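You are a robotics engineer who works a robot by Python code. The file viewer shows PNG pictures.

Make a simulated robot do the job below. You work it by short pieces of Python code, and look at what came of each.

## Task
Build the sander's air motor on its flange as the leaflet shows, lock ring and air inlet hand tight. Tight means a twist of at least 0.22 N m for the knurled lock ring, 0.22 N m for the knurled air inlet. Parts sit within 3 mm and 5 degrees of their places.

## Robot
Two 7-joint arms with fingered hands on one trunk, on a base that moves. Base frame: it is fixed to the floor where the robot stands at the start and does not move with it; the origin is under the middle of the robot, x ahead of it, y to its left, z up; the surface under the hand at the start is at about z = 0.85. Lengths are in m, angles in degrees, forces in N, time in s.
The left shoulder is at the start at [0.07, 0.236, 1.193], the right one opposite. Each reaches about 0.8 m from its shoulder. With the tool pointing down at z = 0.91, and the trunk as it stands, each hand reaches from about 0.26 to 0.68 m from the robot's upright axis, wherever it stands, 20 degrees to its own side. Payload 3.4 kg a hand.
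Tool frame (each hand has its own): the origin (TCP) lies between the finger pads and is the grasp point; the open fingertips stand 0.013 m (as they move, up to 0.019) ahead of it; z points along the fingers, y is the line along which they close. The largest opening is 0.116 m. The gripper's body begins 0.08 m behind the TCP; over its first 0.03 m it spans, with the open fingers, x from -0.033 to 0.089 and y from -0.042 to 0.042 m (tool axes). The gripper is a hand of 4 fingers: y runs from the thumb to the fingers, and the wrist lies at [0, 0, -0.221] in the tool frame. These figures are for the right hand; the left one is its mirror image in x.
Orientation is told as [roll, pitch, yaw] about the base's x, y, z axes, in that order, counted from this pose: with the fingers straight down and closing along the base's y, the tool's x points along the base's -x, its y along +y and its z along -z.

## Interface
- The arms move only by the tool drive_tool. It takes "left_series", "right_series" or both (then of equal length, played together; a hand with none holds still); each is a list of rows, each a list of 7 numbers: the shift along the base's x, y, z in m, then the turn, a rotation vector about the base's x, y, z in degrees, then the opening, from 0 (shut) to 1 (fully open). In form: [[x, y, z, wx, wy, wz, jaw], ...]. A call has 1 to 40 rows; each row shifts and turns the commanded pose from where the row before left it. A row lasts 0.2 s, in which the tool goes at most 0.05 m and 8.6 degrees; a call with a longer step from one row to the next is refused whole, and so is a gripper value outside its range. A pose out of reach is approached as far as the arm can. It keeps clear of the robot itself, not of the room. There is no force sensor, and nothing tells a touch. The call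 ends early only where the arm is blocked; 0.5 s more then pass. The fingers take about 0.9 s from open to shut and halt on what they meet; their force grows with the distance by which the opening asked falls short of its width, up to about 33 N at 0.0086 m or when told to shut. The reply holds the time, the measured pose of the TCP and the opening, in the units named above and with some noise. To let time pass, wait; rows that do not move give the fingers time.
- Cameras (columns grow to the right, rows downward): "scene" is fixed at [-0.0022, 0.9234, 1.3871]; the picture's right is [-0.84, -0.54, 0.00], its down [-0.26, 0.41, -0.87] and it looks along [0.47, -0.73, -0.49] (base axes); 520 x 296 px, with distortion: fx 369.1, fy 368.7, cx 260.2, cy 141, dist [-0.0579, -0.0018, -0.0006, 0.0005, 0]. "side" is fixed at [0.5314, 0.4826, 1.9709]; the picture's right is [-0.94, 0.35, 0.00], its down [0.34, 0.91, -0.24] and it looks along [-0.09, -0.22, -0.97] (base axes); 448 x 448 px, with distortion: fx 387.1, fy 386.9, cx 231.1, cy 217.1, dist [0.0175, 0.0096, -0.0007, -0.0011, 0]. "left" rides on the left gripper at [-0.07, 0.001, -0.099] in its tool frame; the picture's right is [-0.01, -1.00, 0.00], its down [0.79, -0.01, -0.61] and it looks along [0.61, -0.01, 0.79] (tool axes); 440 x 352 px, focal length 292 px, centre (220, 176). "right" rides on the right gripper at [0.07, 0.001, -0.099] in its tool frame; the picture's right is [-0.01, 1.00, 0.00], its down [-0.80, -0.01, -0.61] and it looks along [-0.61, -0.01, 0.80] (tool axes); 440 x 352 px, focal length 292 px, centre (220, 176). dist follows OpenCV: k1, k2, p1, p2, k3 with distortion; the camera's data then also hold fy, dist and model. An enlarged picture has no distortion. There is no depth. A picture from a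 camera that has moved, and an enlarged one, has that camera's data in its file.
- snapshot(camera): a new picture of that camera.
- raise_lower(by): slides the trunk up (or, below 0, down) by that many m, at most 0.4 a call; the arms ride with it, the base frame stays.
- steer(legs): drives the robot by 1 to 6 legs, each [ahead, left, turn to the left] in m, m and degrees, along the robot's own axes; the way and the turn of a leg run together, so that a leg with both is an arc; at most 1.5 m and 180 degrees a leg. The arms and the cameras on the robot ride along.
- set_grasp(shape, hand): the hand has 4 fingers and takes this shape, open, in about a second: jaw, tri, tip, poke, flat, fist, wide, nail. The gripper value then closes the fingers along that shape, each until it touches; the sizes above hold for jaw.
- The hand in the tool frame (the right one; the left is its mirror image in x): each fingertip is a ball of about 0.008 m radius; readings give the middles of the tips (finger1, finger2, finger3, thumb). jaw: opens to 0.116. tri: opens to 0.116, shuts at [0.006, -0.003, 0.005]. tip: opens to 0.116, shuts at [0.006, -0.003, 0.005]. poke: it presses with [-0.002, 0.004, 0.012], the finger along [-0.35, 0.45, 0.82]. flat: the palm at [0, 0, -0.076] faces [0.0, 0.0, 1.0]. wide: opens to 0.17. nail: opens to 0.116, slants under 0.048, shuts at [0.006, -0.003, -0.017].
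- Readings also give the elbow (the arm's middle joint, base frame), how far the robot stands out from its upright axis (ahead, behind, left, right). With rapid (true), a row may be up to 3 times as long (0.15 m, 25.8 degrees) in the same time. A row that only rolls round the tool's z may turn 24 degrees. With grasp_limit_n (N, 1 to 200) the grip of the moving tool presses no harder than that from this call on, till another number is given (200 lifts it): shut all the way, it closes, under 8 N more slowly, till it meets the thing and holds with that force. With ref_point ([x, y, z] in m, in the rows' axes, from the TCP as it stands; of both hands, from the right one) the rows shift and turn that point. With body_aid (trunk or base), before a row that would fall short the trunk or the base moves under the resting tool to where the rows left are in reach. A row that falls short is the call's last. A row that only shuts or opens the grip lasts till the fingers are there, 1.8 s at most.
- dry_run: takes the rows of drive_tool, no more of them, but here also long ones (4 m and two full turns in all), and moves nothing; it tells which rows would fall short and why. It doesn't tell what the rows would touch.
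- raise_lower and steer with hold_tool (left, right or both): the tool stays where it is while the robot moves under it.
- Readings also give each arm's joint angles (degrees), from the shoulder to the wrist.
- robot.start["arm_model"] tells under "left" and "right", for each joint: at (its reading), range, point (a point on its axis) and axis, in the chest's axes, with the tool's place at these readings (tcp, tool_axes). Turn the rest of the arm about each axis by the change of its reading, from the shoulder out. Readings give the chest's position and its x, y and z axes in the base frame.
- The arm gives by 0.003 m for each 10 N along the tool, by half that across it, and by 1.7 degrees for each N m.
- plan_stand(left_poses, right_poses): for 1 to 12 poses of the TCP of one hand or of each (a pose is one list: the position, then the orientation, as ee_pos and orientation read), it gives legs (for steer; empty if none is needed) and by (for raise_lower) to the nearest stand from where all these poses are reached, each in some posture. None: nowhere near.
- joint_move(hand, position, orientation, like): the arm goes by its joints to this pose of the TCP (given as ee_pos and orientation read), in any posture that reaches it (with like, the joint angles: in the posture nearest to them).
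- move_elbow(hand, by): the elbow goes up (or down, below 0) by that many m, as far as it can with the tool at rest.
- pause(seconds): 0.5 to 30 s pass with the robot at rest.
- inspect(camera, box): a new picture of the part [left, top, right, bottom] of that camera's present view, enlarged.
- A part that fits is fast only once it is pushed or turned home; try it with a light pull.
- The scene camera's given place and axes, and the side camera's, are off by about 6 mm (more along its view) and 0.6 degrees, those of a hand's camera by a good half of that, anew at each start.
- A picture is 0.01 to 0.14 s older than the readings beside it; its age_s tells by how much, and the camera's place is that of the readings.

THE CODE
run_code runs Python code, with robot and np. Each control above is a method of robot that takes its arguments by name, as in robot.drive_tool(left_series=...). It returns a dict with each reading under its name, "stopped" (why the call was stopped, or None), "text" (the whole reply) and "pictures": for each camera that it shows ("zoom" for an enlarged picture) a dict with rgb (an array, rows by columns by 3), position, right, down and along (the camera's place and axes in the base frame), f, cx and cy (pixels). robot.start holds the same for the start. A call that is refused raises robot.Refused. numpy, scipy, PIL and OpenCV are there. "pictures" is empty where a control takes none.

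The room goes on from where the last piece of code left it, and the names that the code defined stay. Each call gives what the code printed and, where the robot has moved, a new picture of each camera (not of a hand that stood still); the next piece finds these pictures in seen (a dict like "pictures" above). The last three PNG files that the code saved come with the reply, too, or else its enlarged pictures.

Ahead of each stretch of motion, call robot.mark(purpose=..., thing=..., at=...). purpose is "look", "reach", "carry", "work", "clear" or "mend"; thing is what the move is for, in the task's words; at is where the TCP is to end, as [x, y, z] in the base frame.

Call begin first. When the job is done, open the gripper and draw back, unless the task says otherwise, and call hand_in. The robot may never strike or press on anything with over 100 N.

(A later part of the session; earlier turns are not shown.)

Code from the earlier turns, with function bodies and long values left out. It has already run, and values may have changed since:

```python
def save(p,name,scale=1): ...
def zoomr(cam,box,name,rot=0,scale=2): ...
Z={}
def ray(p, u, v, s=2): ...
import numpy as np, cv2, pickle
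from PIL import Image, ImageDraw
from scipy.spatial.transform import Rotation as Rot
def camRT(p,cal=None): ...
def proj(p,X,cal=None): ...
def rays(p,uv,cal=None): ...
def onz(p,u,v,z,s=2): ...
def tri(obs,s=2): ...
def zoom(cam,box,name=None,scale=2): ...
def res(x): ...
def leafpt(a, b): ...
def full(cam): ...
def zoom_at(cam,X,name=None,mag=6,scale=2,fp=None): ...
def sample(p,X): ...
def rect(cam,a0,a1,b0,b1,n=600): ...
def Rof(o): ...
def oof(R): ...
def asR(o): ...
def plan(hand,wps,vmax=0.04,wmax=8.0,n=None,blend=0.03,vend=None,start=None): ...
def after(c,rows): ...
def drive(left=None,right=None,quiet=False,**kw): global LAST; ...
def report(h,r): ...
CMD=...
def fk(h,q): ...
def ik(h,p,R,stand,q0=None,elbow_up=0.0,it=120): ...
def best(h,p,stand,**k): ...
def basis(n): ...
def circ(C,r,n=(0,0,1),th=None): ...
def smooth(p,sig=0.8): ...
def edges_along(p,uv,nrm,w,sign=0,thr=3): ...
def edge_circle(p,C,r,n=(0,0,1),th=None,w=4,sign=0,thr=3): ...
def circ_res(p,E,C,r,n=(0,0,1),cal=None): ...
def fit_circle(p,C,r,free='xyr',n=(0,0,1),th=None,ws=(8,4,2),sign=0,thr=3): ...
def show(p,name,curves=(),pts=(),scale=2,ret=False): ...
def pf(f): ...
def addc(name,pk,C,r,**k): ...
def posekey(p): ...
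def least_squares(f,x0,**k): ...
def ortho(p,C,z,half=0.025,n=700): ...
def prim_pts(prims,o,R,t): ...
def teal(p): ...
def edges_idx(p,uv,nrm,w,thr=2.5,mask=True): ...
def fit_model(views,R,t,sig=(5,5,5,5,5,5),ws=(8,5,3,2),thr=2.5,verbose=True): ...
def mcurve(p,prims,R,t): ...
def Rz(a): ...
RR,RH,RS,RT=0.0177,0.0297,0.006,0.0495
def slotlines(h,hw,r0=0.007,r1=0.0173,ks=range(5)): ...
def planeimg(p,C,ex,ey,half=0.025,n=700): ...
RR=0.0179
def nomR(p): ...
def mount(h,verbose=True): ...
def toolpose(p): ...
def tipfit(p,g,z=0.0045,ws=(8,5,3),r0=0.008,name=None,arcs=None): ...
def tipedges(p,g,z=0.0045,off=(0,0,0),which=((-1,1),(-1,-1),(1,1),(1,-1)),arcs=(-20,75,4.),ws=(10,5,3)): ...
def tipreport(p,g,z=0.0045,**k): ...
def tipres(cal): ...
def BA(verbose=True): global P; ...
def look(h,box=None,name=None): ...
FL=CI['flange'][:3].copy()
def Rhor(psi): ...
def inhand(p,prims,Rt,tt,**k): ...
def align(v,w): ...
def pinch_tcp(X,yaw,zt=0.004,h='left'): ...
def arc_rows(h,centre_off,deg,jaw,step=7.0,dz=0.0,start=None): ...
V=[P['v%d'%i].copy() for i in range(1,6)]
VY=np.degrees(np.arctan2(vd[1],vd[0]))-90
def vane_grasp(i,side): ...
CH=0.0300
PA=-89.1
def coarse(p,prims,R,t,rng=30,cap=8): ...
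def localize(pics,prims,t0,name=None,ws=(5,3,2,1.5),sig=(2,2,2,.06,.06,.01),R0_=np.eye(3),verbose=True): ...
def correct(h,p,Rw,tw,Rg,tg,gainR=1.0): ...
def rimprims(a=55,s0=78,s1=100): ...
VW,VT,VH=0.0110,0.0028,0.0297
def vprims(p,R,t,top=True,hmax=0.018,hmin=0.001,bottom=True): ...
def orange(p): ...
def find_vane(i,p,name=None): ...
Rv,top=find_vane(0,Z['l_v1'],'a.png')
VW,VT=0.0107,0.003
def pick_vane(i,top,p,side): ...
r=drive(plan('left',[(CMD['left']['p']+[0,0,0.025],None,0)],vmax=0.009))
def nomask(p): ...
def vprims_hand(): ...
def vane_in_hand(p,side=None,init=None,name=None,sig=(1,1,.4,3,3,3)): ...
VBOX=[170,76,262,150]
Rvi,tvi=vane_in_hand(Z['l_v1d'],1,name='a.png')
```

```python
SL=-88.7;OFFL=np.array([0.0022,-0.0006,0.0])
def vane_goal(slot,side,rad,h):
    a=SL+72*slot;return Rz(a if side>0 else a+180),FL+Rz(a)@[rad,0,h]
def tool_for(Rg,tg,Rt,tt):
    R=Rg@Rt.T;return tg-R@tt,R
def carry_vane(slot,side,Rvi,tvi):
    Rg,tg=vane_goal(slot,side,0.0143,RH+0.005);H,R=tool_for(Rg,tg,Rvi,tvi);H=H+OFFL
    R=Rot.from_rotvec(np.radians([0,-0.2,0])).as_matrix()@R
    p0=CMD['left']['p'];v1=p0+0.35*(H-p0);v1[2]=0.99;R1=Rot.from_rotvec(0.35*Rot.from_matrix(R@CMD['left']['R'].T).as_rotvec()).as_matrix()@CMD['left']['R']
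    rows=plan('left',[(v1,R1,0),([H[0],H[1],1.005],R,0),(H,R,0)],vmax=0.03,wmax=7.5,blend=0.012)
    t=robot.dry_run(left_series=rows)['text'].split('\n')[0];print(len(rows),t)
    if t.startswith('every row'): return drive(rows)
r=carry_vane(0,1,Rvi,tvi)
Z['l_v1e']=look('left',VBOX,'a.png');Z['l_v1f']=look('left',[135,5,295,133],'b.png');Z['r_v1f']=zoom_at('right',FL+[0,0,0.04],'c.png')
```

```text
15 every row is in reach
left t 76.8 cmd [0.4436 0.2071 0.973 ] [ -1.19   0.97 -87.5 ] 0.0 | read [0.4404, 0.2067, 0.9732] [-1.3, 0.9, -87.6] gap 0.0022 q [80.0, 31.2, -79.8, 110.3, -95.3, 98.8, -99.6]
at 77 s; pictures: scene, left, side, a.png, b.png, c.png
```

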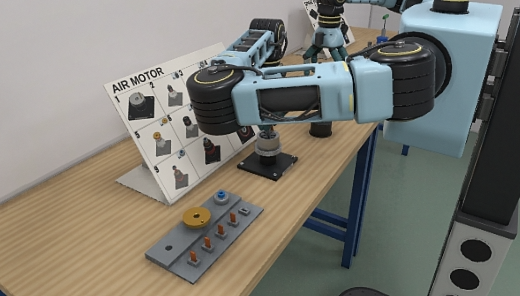

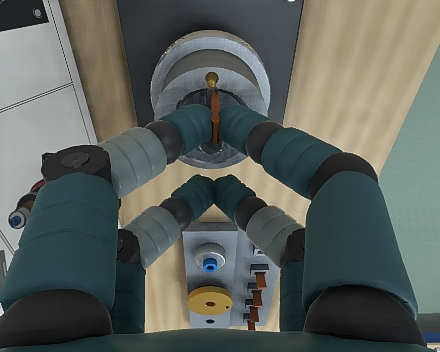

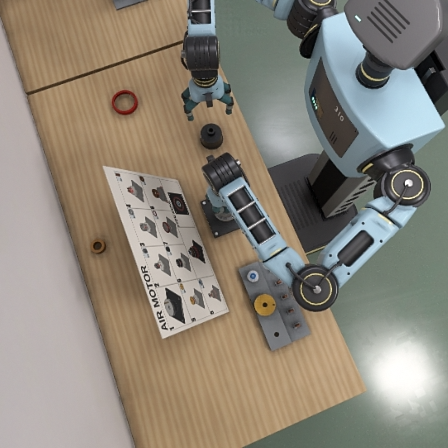

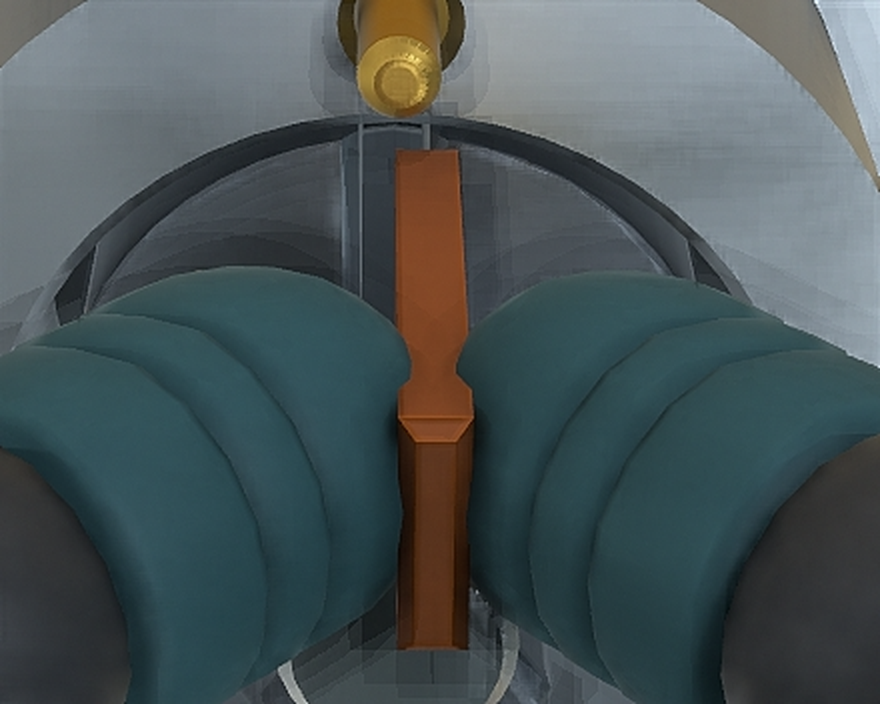

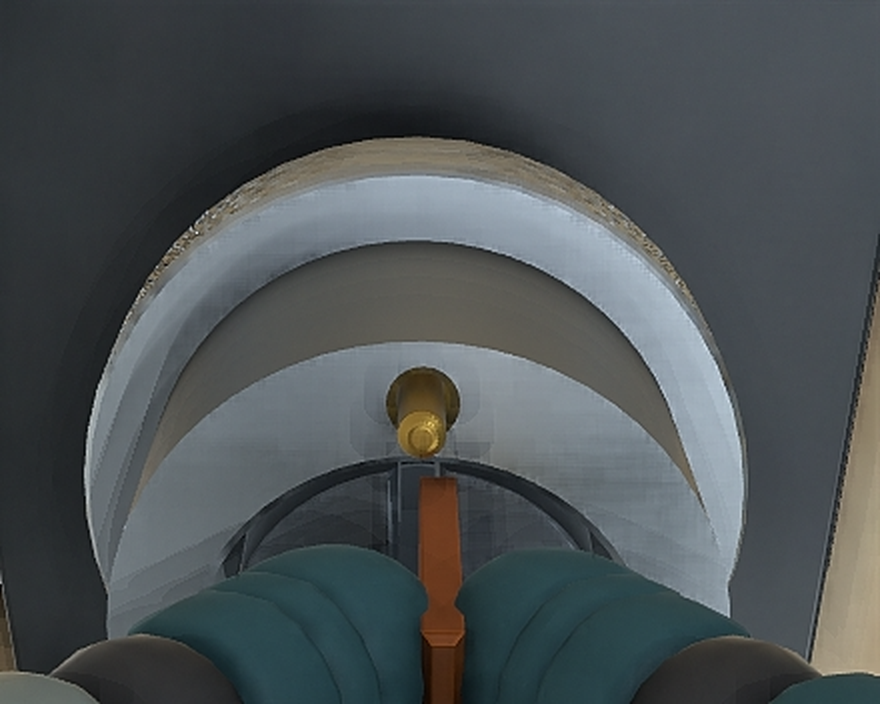

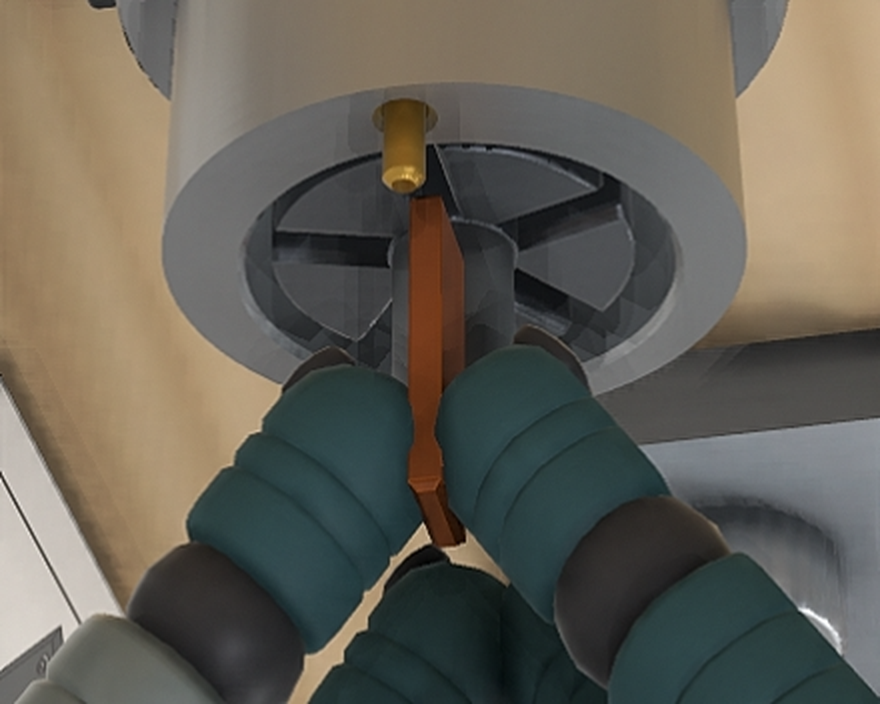

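```python
prA=rimprims(50,80,98)+[('arc',0,0.029,-55,55),('arc',CH,0.029,-105,105)]
prW=[('circ',CH,0.029,0,359),('sil',0.029,0.012,0.028,1),('sil',0.029,0.012,0.028,-1),('arc',-0.0005,0.03545,60,100),('arc',-0.0005,0.03545,-100,-60)]
def measure_vane(slot,side,init,tag,names=('a.png','b.png','c.png')):
    pv=look('left',VBOX);pb=look('left',[135,15,295,143]);pr_=zoom_at('right',FL+[0,0,0.04])
    Z[f'l_{tag}v'],Z[f'l_{tag}b'],Z[f'r_{tag}']=pv,pb,pr_
    d=localize([pb],prA,FL,names[1],verbose=False);pv['dpose']=d
    localize([pr_],prW,FL,verbose=False,sig=(2,2,2,.02,.02,.01))
    Rt,tt=vane_in_hand(pv,init=init,name=names[0]);R_,t_=toolpose(pv);R,t=R_@Rt,t_+R_@tt
    def rel(R,t):
        Rg,tg=vane_goal(slot,side,0,RH);Ra=Rz(SL+72*slot)
        print('   radial,lateral,height',(Ra.T@(t-tg)*1000).round(2),'rot(slot frame)',np.degrees(Ra.T@Rot.from_matrix(R@Rg.T).as_rotvec()).round(2))
    rel(R,t)
    nomask(pr_);pq=vprims(pr_,R,t,top=False,hmax=0.013)
    R2,t2=fit_model([(pv,vprims_hand()),(pr_,pq)],R,t,sig=(1,1,1,2,2,2),ws=(4,3,2,1.5),thr=1.0);rel(R2,t2)
    show(pr_,names[2],[mcurve(pr_,vprims(pr_,R2,t2),R2,t2),circ(FL+[0,0,CH],0.029),mcurve(pr_,slotlines(RH,0.003),Rz(SL),FL)])
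    return pv,(R,t),(R2,t2),(Rt,tt)
pv,e1,e2,vin=measure_vane(0,1,(Rvi,tvi),'v1g')
```

```text
t [440.3  190.74 945.51] axis tilt(x,y) [ 0.04 -0.67] spin -88.53 n 64 / 65 rms 0.19 sd [0.03 0.13 0.3 ] [0.13 0.07 0.23]
  vane bottom in tool [-17.11   0.12  27.89] rot [-1.26 -0.4   0.9 ]
   radial,lateral,height [14.59 -1.34  5.82] rot(slot frame) [-0.02  0.67  0.17]
t [440.3  190.68 945.67] axis tilt(x,y) [ 0.04 -0.72] spin -88.56 n 131 / 134 rms 0.23 sd [0.02 0.06 0.1 ] [0.11 0.06 0.15]
   radial,lateral,height [14.65 -1.33  5.98] rot(slot frame) [-0.02  0.72  0.14]
at 77 s; pictures: b.png, a.png, c.png
```

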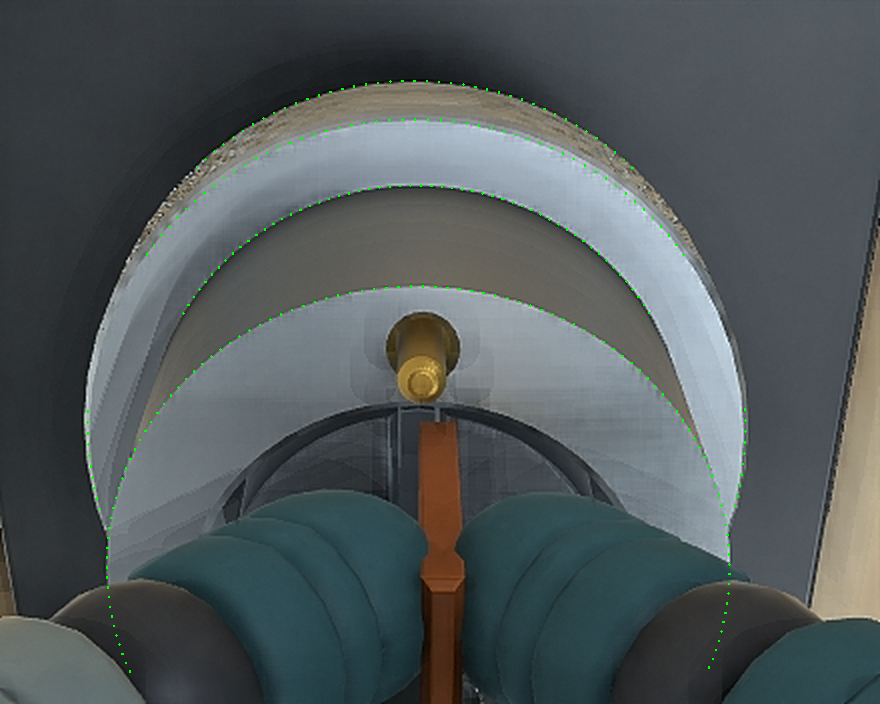

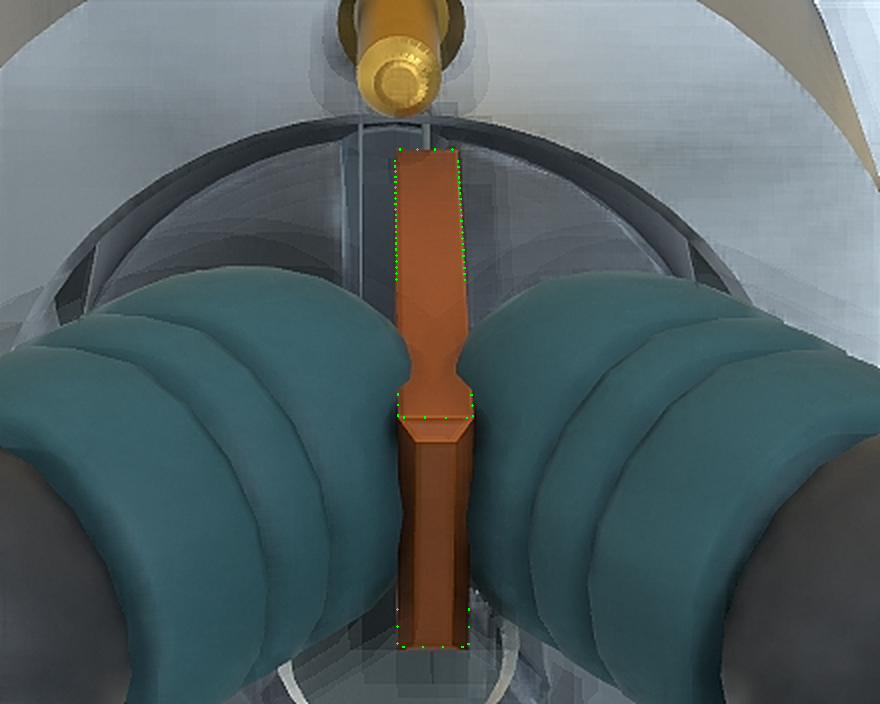

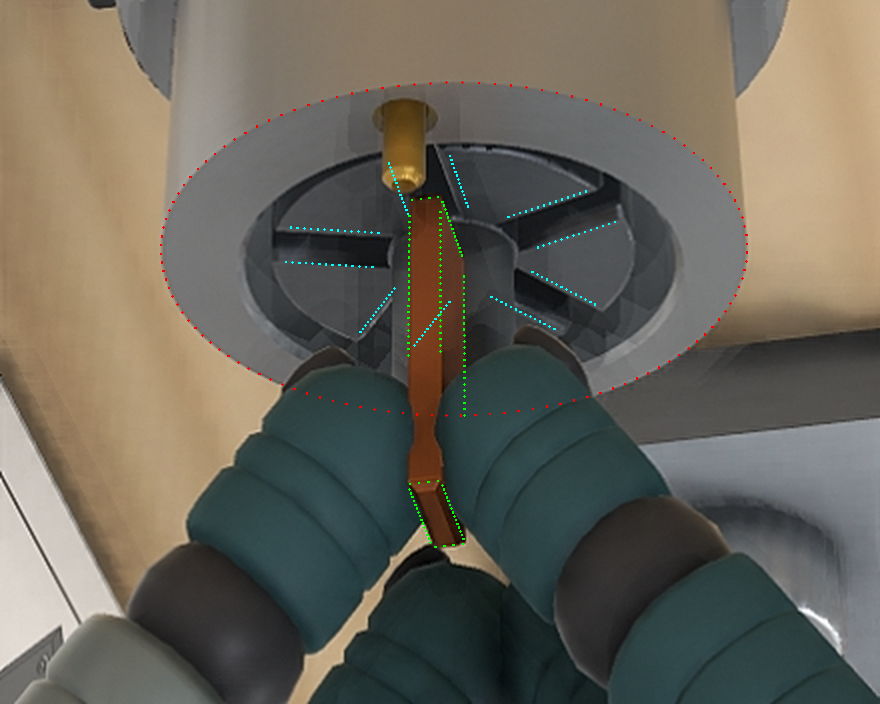

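```python
def insert_vane(slot,side,pv,est,rad=0.01245,depth=0.012):
    Rg,tg=vane_goal(slot,side,rad,RH+0.002)
    pn,Rn=correct('left',pv,est[0],est[1],Rg,tg)
    rows=plan('left',[(pn,Rn,0)],n=2);c=after(CMD['left'],rows)
    rows+=plan('left',[(pn+[0,0,-0.002-depth],Rn,0)],start=c,vmax=0.004)
    return drive(rows)
r=insert_vane(0,1,pv,e2)
pv,e1,e2,vin=measure_vane(0,1,vin,'v1h')
```

```text
left t 78.7 cmd [0.4449 0.2096 0.9548] [ -1.18   0.25 -87.64] 0.0 | read [0.4414, 0.2099, 0.9552] [-1.1, 0.6, -87.5] gap 0.0022 q [78.3, 32.2, -81.0, 110.4, -97.5, 96.6, -100.5]
t [441.9  193.66 927.62] axis tilt(x,y) [ 0.83 -0.35] spin -88.54 n 49 / 52 rms 0.24 sd [0.04 0.16 0.36] [0.18 0.11 0.25]
  vane bottom in tool [-17.05  -0.29  27.78] rot [-0.33 -0.24  0.89]
   radial,lateral,height [ 11.71   0.33 -12.07] rot(slot frame) [-0.83  0.37  0.16]
t [441.9  193.44 928.23] axis tilt(x,y) [ 0.89 -0.5 ] spin -88.47 n 65 / 75 rms 0.21 sd [0.03 0.14 0.27] [0.18 0.08 0.19]
   radial,lateral,height [ 11.93   0.32 -11.47] rot(slot frame) [-0.87  0.52  0.23]
at 79 s; pictures: scene, left, side, b.png, a.png, c.png
```

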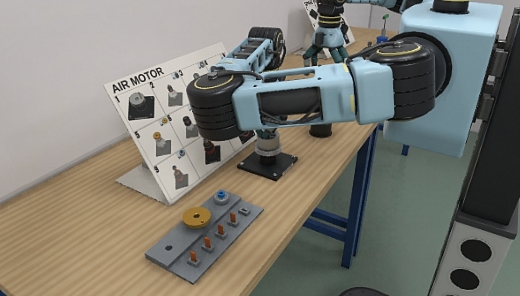

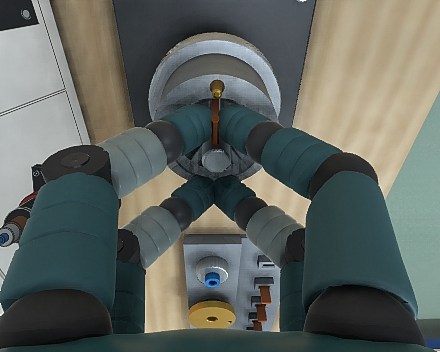

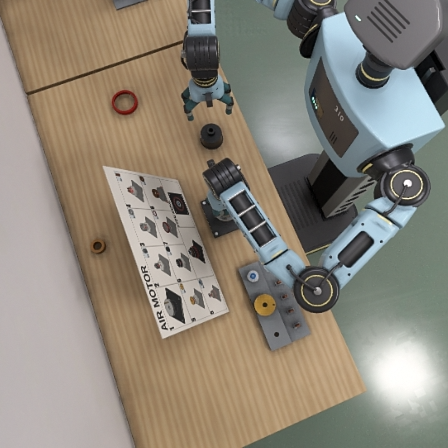

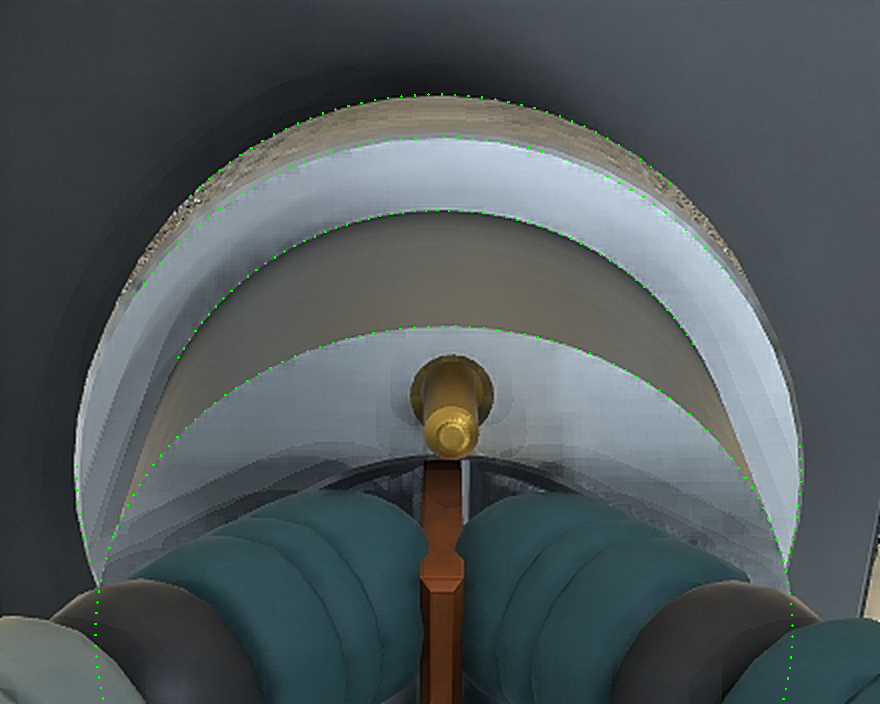

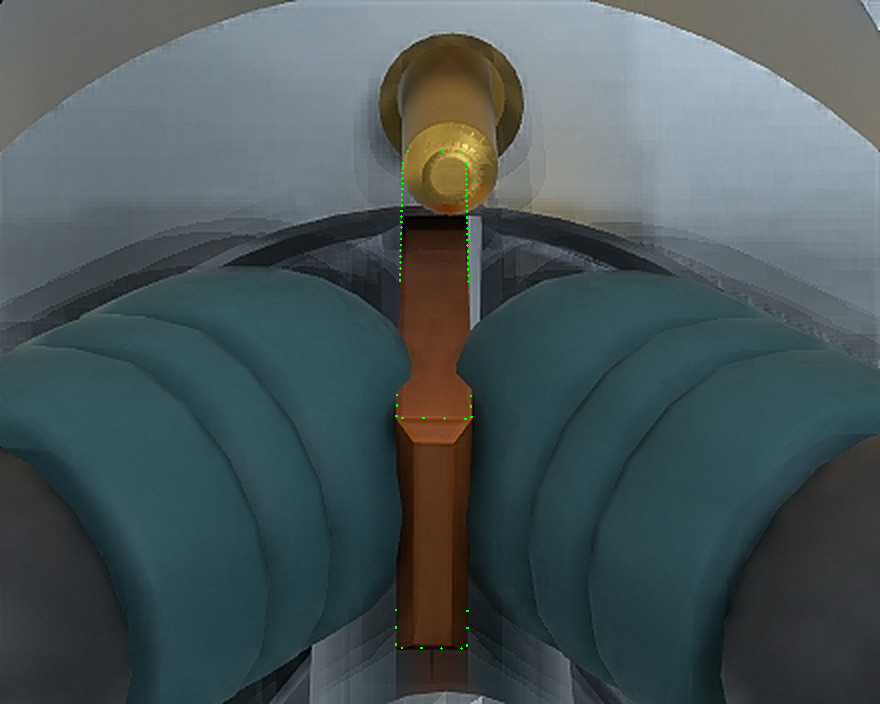

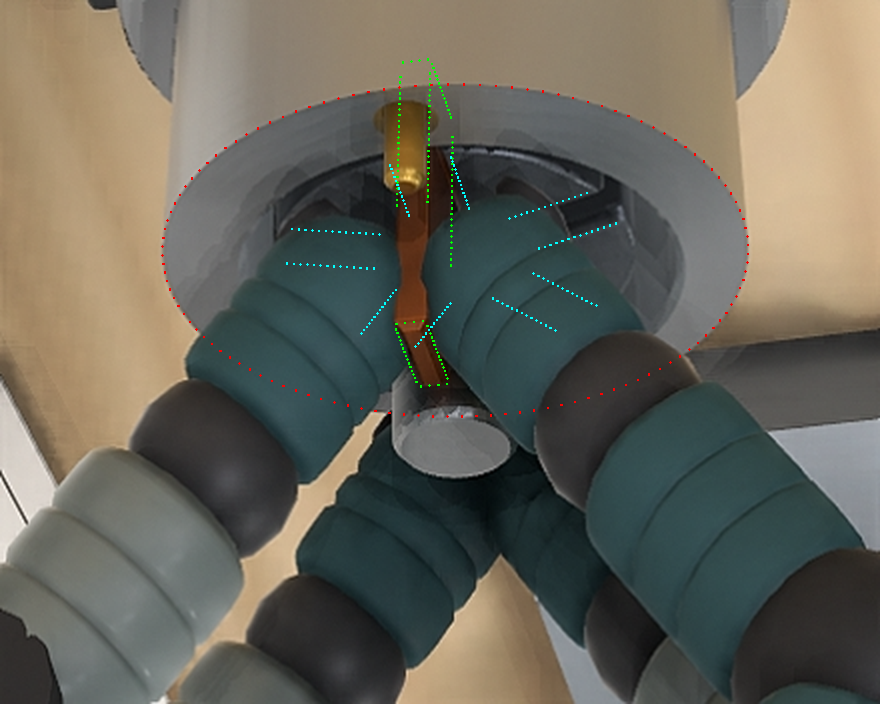

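```python
OFFT=np.array([0.003,-0.0002,0.0])
def release_and_next(goal,yaw,jaw=0.12,thing='vane',zvia=0.975):
    p0=CMD['left']['p'].copy();R0c=CMD['left']['R']
    robot.mark(purpose='clear',thing='vane',at=list(map(float,p0+[0,0,0.025])))
    r=drive([[0,0,0,0,0,0,0.07]],quiet=True)
    pv=look('left',VBOX,'a.png')
    robot.mark(purpose='reach',thing=thing,at=list(map(float,goal)))
    R=asR(yaw);R1=Rot.from_rotvec(0.8*Rot.from_matrix(R@R0c.T).as_rotvec()).as_matrix()@R0c;v=p0+0.8*(goal-p0);v[2]=max(goal[2]+0.035,0.95)
    rows=plan('left',[(p0+[0,0,0.03],None,0.07),(v,R1,jaw),(goal,R,jaw)],vmax=0.035,wmax=8,blend=0.012)
    t=robot.dry_run(left_series=rows)['text'].split('\n')[0];print(len(rows),t)
    return rows if t.startswith('every row') else None
rows=release_and_next(vane_grasp(1,-1)+OFFT+[0,0,0.028],VY)
zoom_at('right',FL+[0,0,0.04],'b.png');
```

```text
14 every row is in reach
at 80 s; pictures: scene, left, side, a.png, b.png
```

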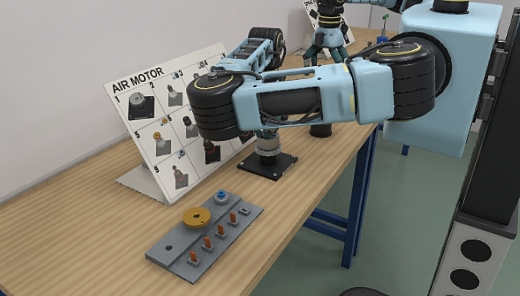

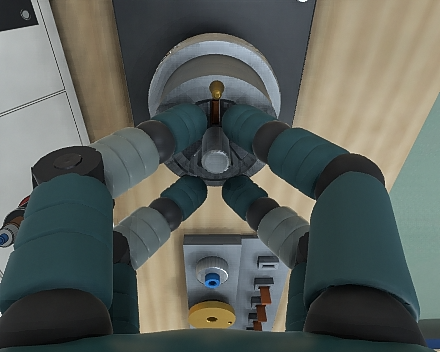

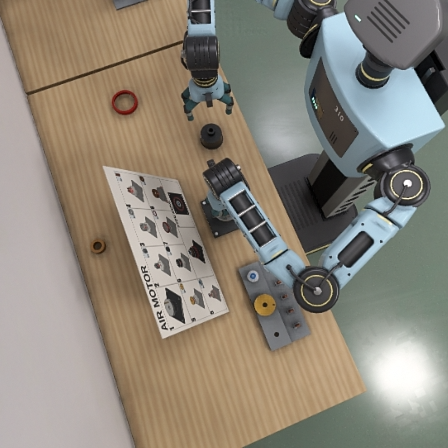

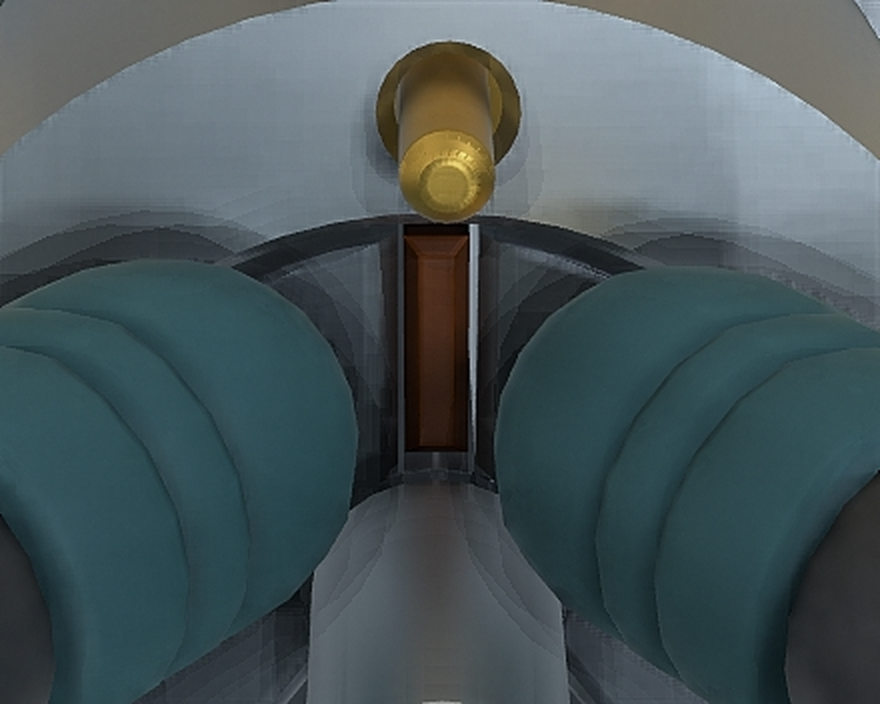

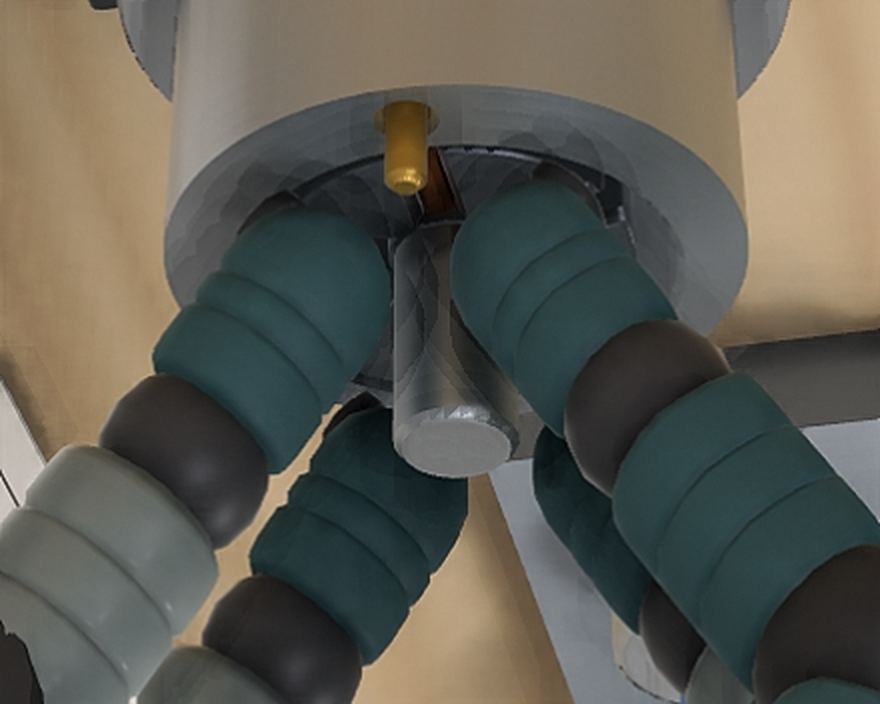

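```python
r=drive(rows)
def vane_top(i,name=None):
    p=look('left',[160,40,275,132]);nomask(p);R,top=find_vane(i,p,name);return p,top
p,top=vane_top(1,'a.png')
zoom_at('right',FL+[0,0,0.04],'b.png');
```

```text
left t 83.8 cmd [0.357  0.4509 0.9121] [0.   0.   1.15] 0.12 | read [0.3544, 0.4518, 0.9126] [0.1, 0.4, 0.9] gap 0.0126 q [63.8, 91.0, -77.8, 137.0, -100.0, 80.4, -42.3]
t [375.23 452.1  854.79] axis tilt(x,y) [-0.   -0.34] spin 1.11 n 44 / 45 rms 0.14 sd [0.2  0.14 0.29] [0.29 0.3  0.34]
vane top in tool [-20.15   0.06  25.5 ] tool [0.3555 0.4515 0.9107] [0.2  0.47 0.76]
at 84 s; pictures: scene, left, side, a.png, b.png
```

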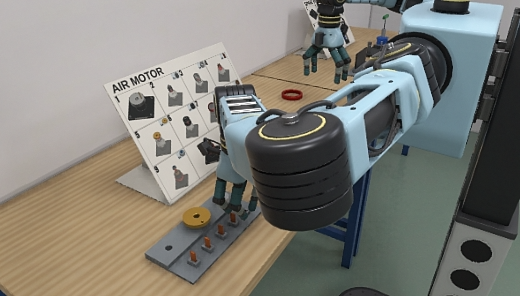

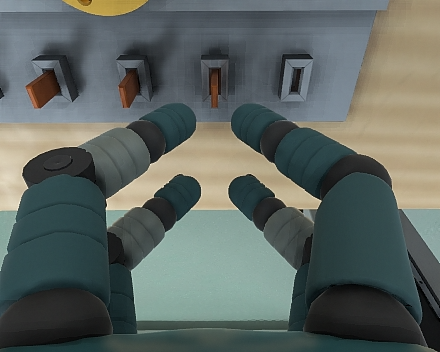

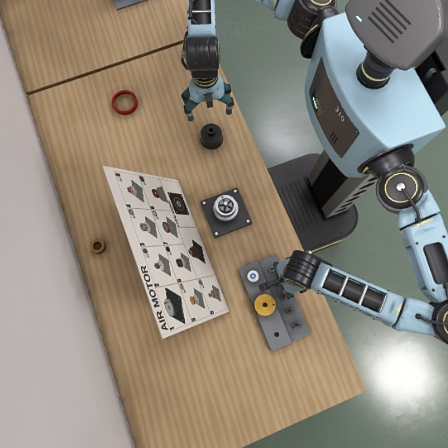

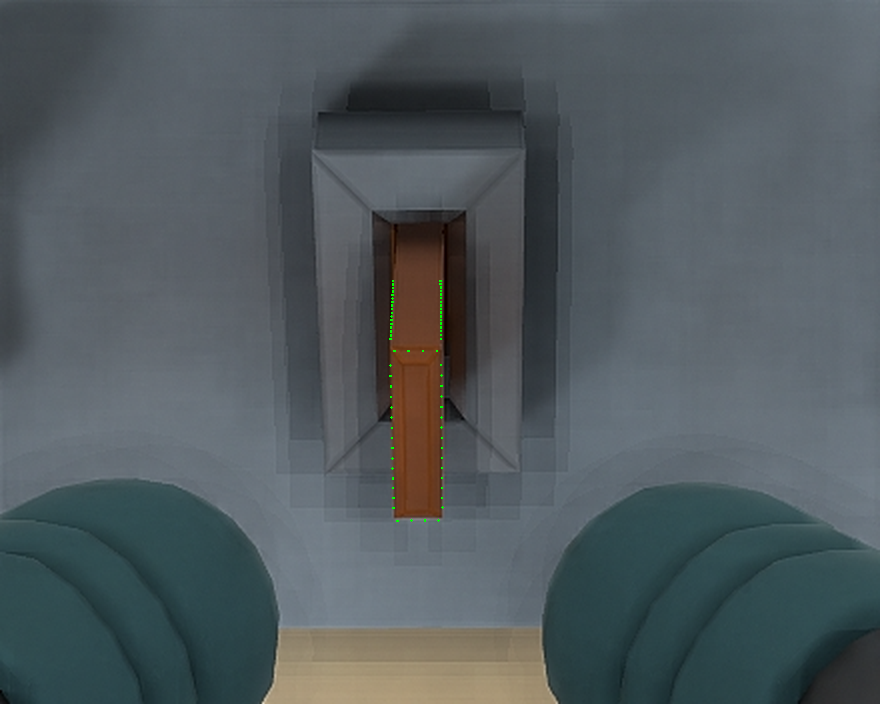

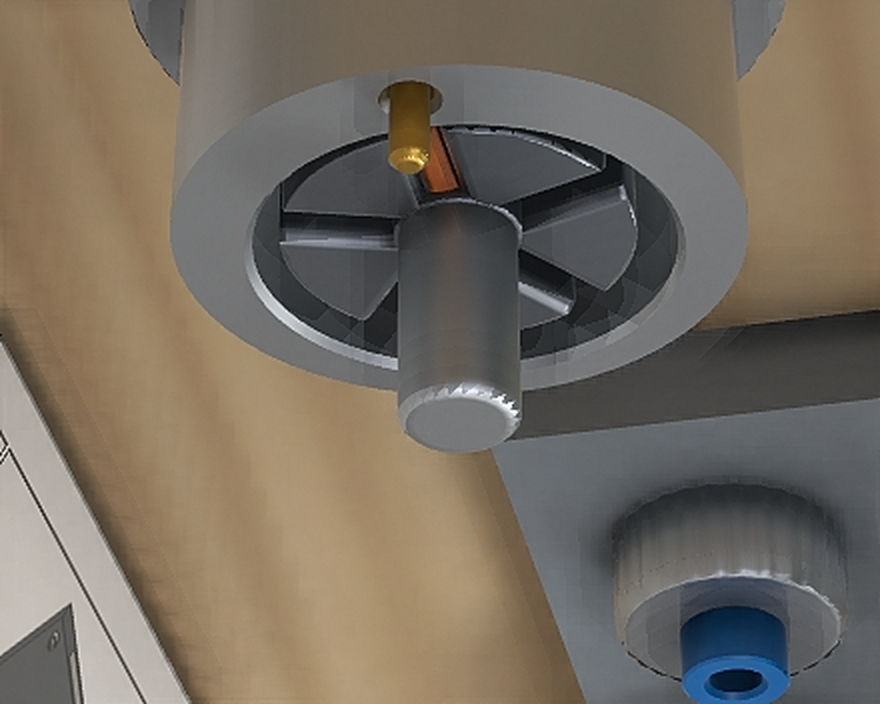

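```python
def vane_top(i,name=None):
    p=look('left',[160,40,275,132]);nomask(p);p.pop('dpose',None)
    dz=(CMD['left']['p'][2]-0.0002)-toolpose(p)[1][2];p['dpose']=np.array([0,0,dz,0,0,0.])
    R,top=find_vane(i,p,name);return p,top
def pick_and_lift(i,side,slot):
    p,top=vane_top(i)
    pick_vane(i,top,p,side)
    Rg,tg=vane_goal(slot,side,0.0125,RH-0.012);H,_=tool_for(Rg,tg,np.diag([-1.,1,-1]),np.array([-0.019+0.0015*side,0,0.028]))
    robot.mark(purpose='carry',thing='vane',at=list(map(float,H)))
    r=drive(plan('left',[(CMD['left']['p']+[0,0,0.025],None,0)],vmax=0.01))
    return vane_in_hand(look('left',VBOX),side,name='a.png')
OFFL=np.array([0.0031,-0.0002,-0.0005])
vin=pick_and_lift(1,-1,3)
ok=abs(vin[1][2]-0.028)<0.002 and np.degrees(np.linalg.norm(Rot.from_matrix(vin[0]@np.diag([-1.,1,-1])).as_rotvec()))<4
if ok:
    r=carry_vane(3,-1,*vin)
    Z['l_v2e']=look('left',VBOX,'b.png');Z['r_v2f']=zoom_at('right',FL+[0,0,0.04],'c.png')
```

```text
t [375.03 451.8  855.02] axis tilt(x,y) [-0.01  0.22] spin 0.51 n 46 / 55 rms 0.23 sd [0.2  0.15 0.29] [0.32 0.29 0.35]
vane top in tool [-19.86   0.06  26.64] tool [0.3555 0.4515 0.9119] [0.2  0.47 0.76]
shift [ -0.9   0.  -27.6]
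left t 85.9 cmd [0.3561 0.451  0.8844] [0.   0.   1.15] 0.0 | read [0.3535, 0.4529, 0.8849] [0.1, 0.4, 0.9] gap 0.0007 q [60.5, 89.7, -80.4, 135.4, -104.5, 76.5, -41.7]
[[-0.0179, 0.0073, 0.0043], [0.0192, 0.006, 0.0044], [0.0192, -0.0057, 0.0038], [-0.0181, -0.0071, 0.0045]]
left t 87.6 cmd [0.3561 0.451  0.9094] [0.   0.   1.15] 0.0 | read [0.3534, 0.4521, 0.9105] [0.1, 0.4, 0.9] gap 0.0006 q [62.7, 91.1, -77.3, 137.1, -100.4, 80.0, -42.2]
t [373.49 451.53 881.41] axis tilt(x,y) [-0.2   1.02] spin 0.15 n 55 / 59 rms 0.21 sd [0.13 0.03 0.36] [0.08 0.13 0.25]
  vane bottom in tool [-20.82  -0.31  28.59] rot [ 1.17 -0.49  0.77]
12 every row is in reach
left t 90.8 cmd [0.4228 0.2326 0.973 ] [  1.34   0.36 -51.92] 0.0 | read [0.4203, 0.2326, 0.9731] [1.2, 0.8, -51.9] gap 0.0005 q [78.8, 37.8, -79.0, 119.3, -96.7, 99.0, -61.6]
at 91 s; pictures: scene, left, side, a.png, b.png, c.png
```

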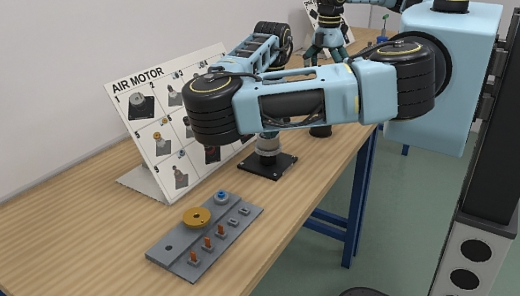

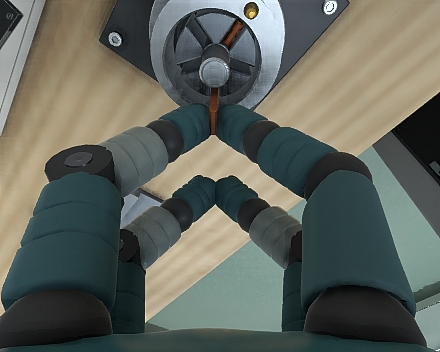

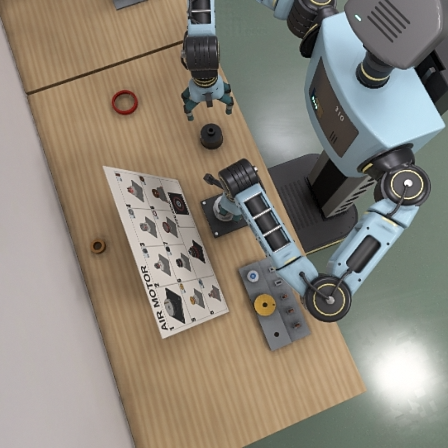

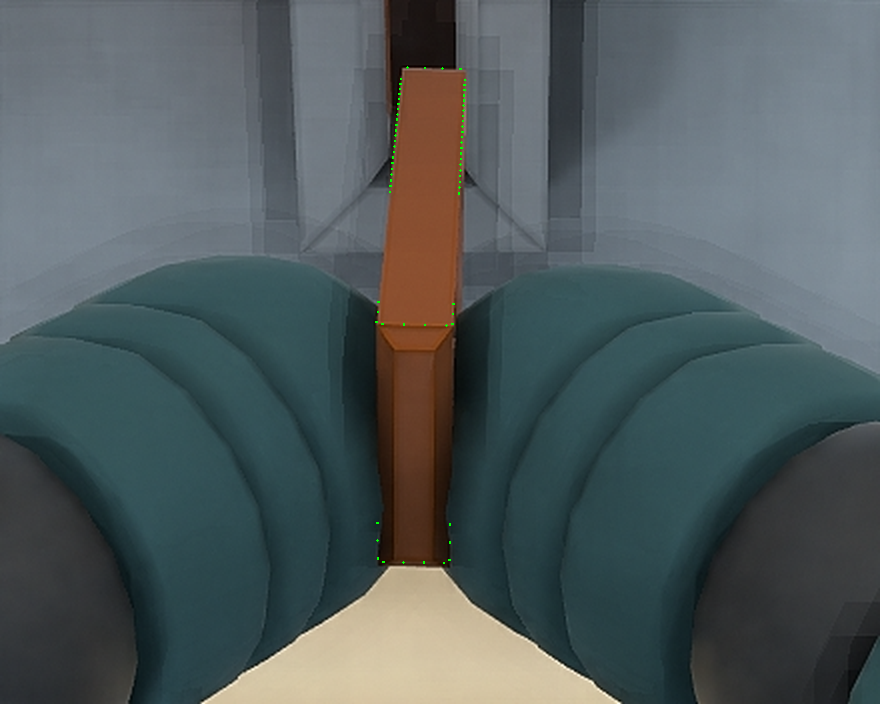

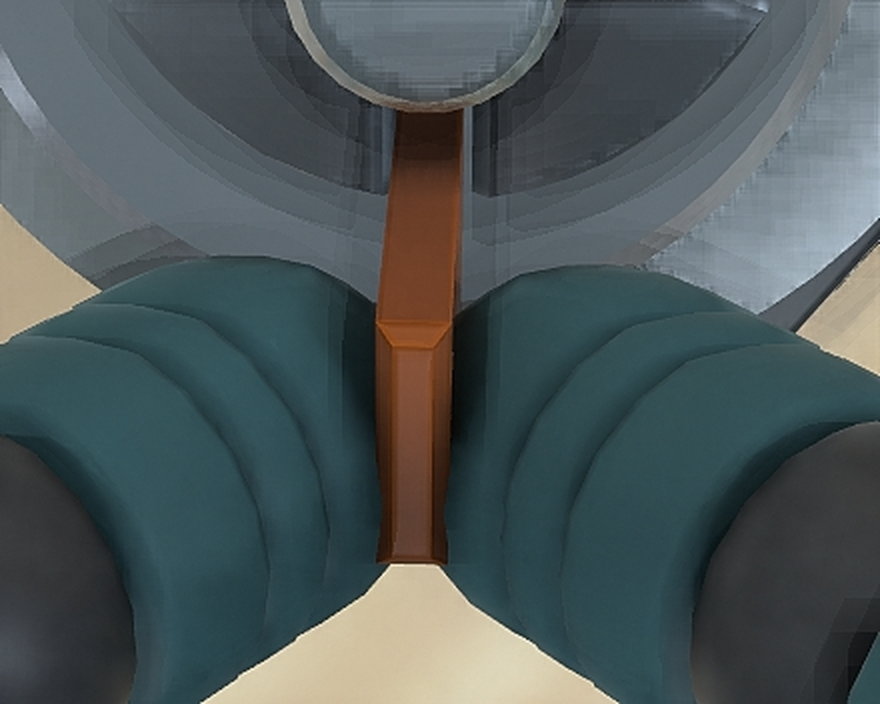

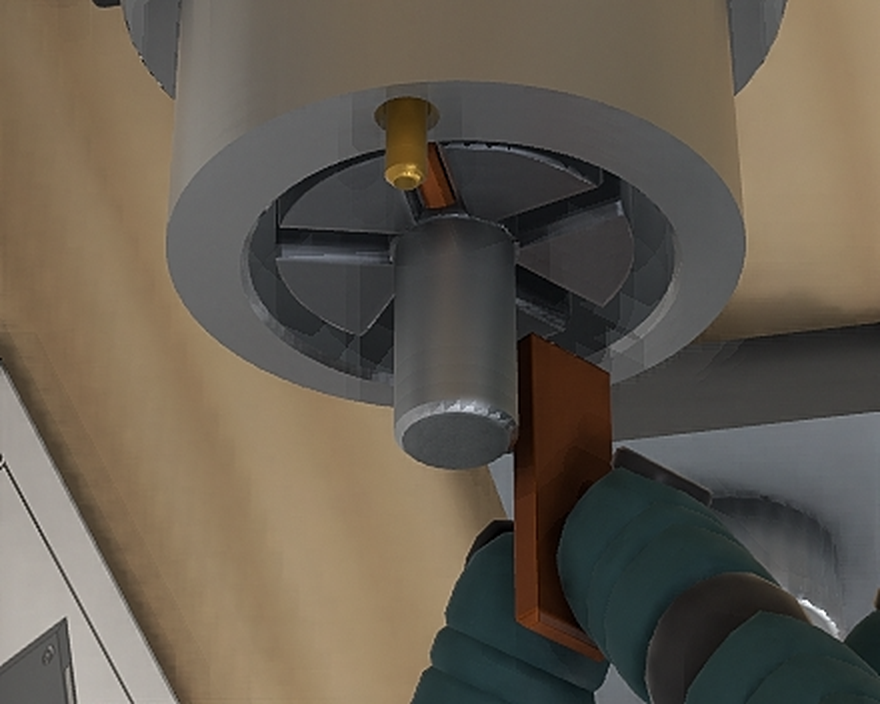

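```python
prB=[('circ',CH,0.029,0,359),('arc',-0.0005,0.03545,55,100),('arc',-0.0005,0.03545,-100,-55),('arc',RT-0.001,0.006,0,359),('circ',CH,0.0223,0,359,tuple((Rz(PA)@[-0.003,0,0])[:2]))]
def measure_vane(slot,side,init,tag,names=('a.png','b.png','c.png'),inserted=False):
    pv=nomask(look('left',VBOX));pb=look('left',[135,15,295,143] if side>0 else [135,0,295,128]);pr_=zoom_at('right',FL+[0,0,0.04])
    Z[f'l_{tag}v'],Z[f'l_{tag}b'],Z[f'r_{tag}']=pv,pb,pr_
    d=localize([pb],prA if side>0 else prB[:3],FL,names[1],verbose=False);pv['dpose']=d
    localize([pr_],prW,FL,verbose=False,sig=(2,2,2,.02,.02,.01))
    R_,t_=toolpose(pv);R,t=R_@init[0],t_+R_@init[1];print('   cmd-actual',((CMD['left']['p']-t_)*1000).round(2))
    def rel(R,t):
        Rg,tg=vane_goal(slot,side,0,RH);Ra=Rz(SL+72*slot)
        print('   radial,lateral,height',(Ra.T@(t-tg)*1000).round(2),'rot(slot frame)',np.degrees(Ra.T@Rot.from_matrix(R@Rg.T).as_rotvec()).round(2))
    rel(R,t);ph=vprims_hand()
    if side<0 or inserted:
        a,b=VW/2,VT/2;ph=[('line',[a,b,0.011],[a,b,0.018]),('line',[a,-b,0.011],[a,-b,0.018])]+ph[3:]
    nomask(pr_);pq=vprims(pr_,R,t,top=True,hmin=0.014,hmax=0.028,bottom=False) if inserted else vprims(pr_,R,t,top=False,hmax=0.013)
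    R2,t2=fit_model([(pv,ph),(pr_,pq)],R,t,sig=(.7,.7,.7,1,1,1),ws=(5,3,2,1.5),thr=1.0);rel(R2,t2)
    walls=[('line',[0.007,s*0.0018,RH-0.0012],[0.0178,s*0.0018,RH-0.0012]) for s in(1,-1)]
    show(pv,names[0],[mcurve(pv,ph,R2,t2),mcurve(pv,walls,Rz(SL+72*slot),FL),mcurve(pv,slotlines(RH,0.003),Rz(SL),FL)])
    show(pr_,names[2],[mcurve(pr_,vprims(pr_,R2,t2),R2,t2),circ(FL+[0,0,CH],0.029),mcurve(pr_,slotlines(RH,0.003),Rz(SL),FL)])
    return pv,(R,t),(R2,t2),(R_.T@R2,R_.T@(t2-t_))
pv,e1,e2,vin2=measure_vane(3,-1,vin,'v2g')
```

```text
cmd-actual [ 3.17 -0.26 -0.13]
   radial,lateral,height [14.51 -0.04  4.55] rot(slot frame) [-0.08 -0.25  0.05]
t [432.8  216.65 944.91] axis tilt(x,y) [-0.05 -0.04] spin -52.85 n 80 / 87 rms 0.26 sd [0.03 0.08 0.07] [0.16 0.11 0.21]
   radial,lateral,height [14.14 -0.08  5.22] rot(slot frame) [-0.07  0.   -0.15]
at 91 s; pictures: b.png, a.png, c.png
```

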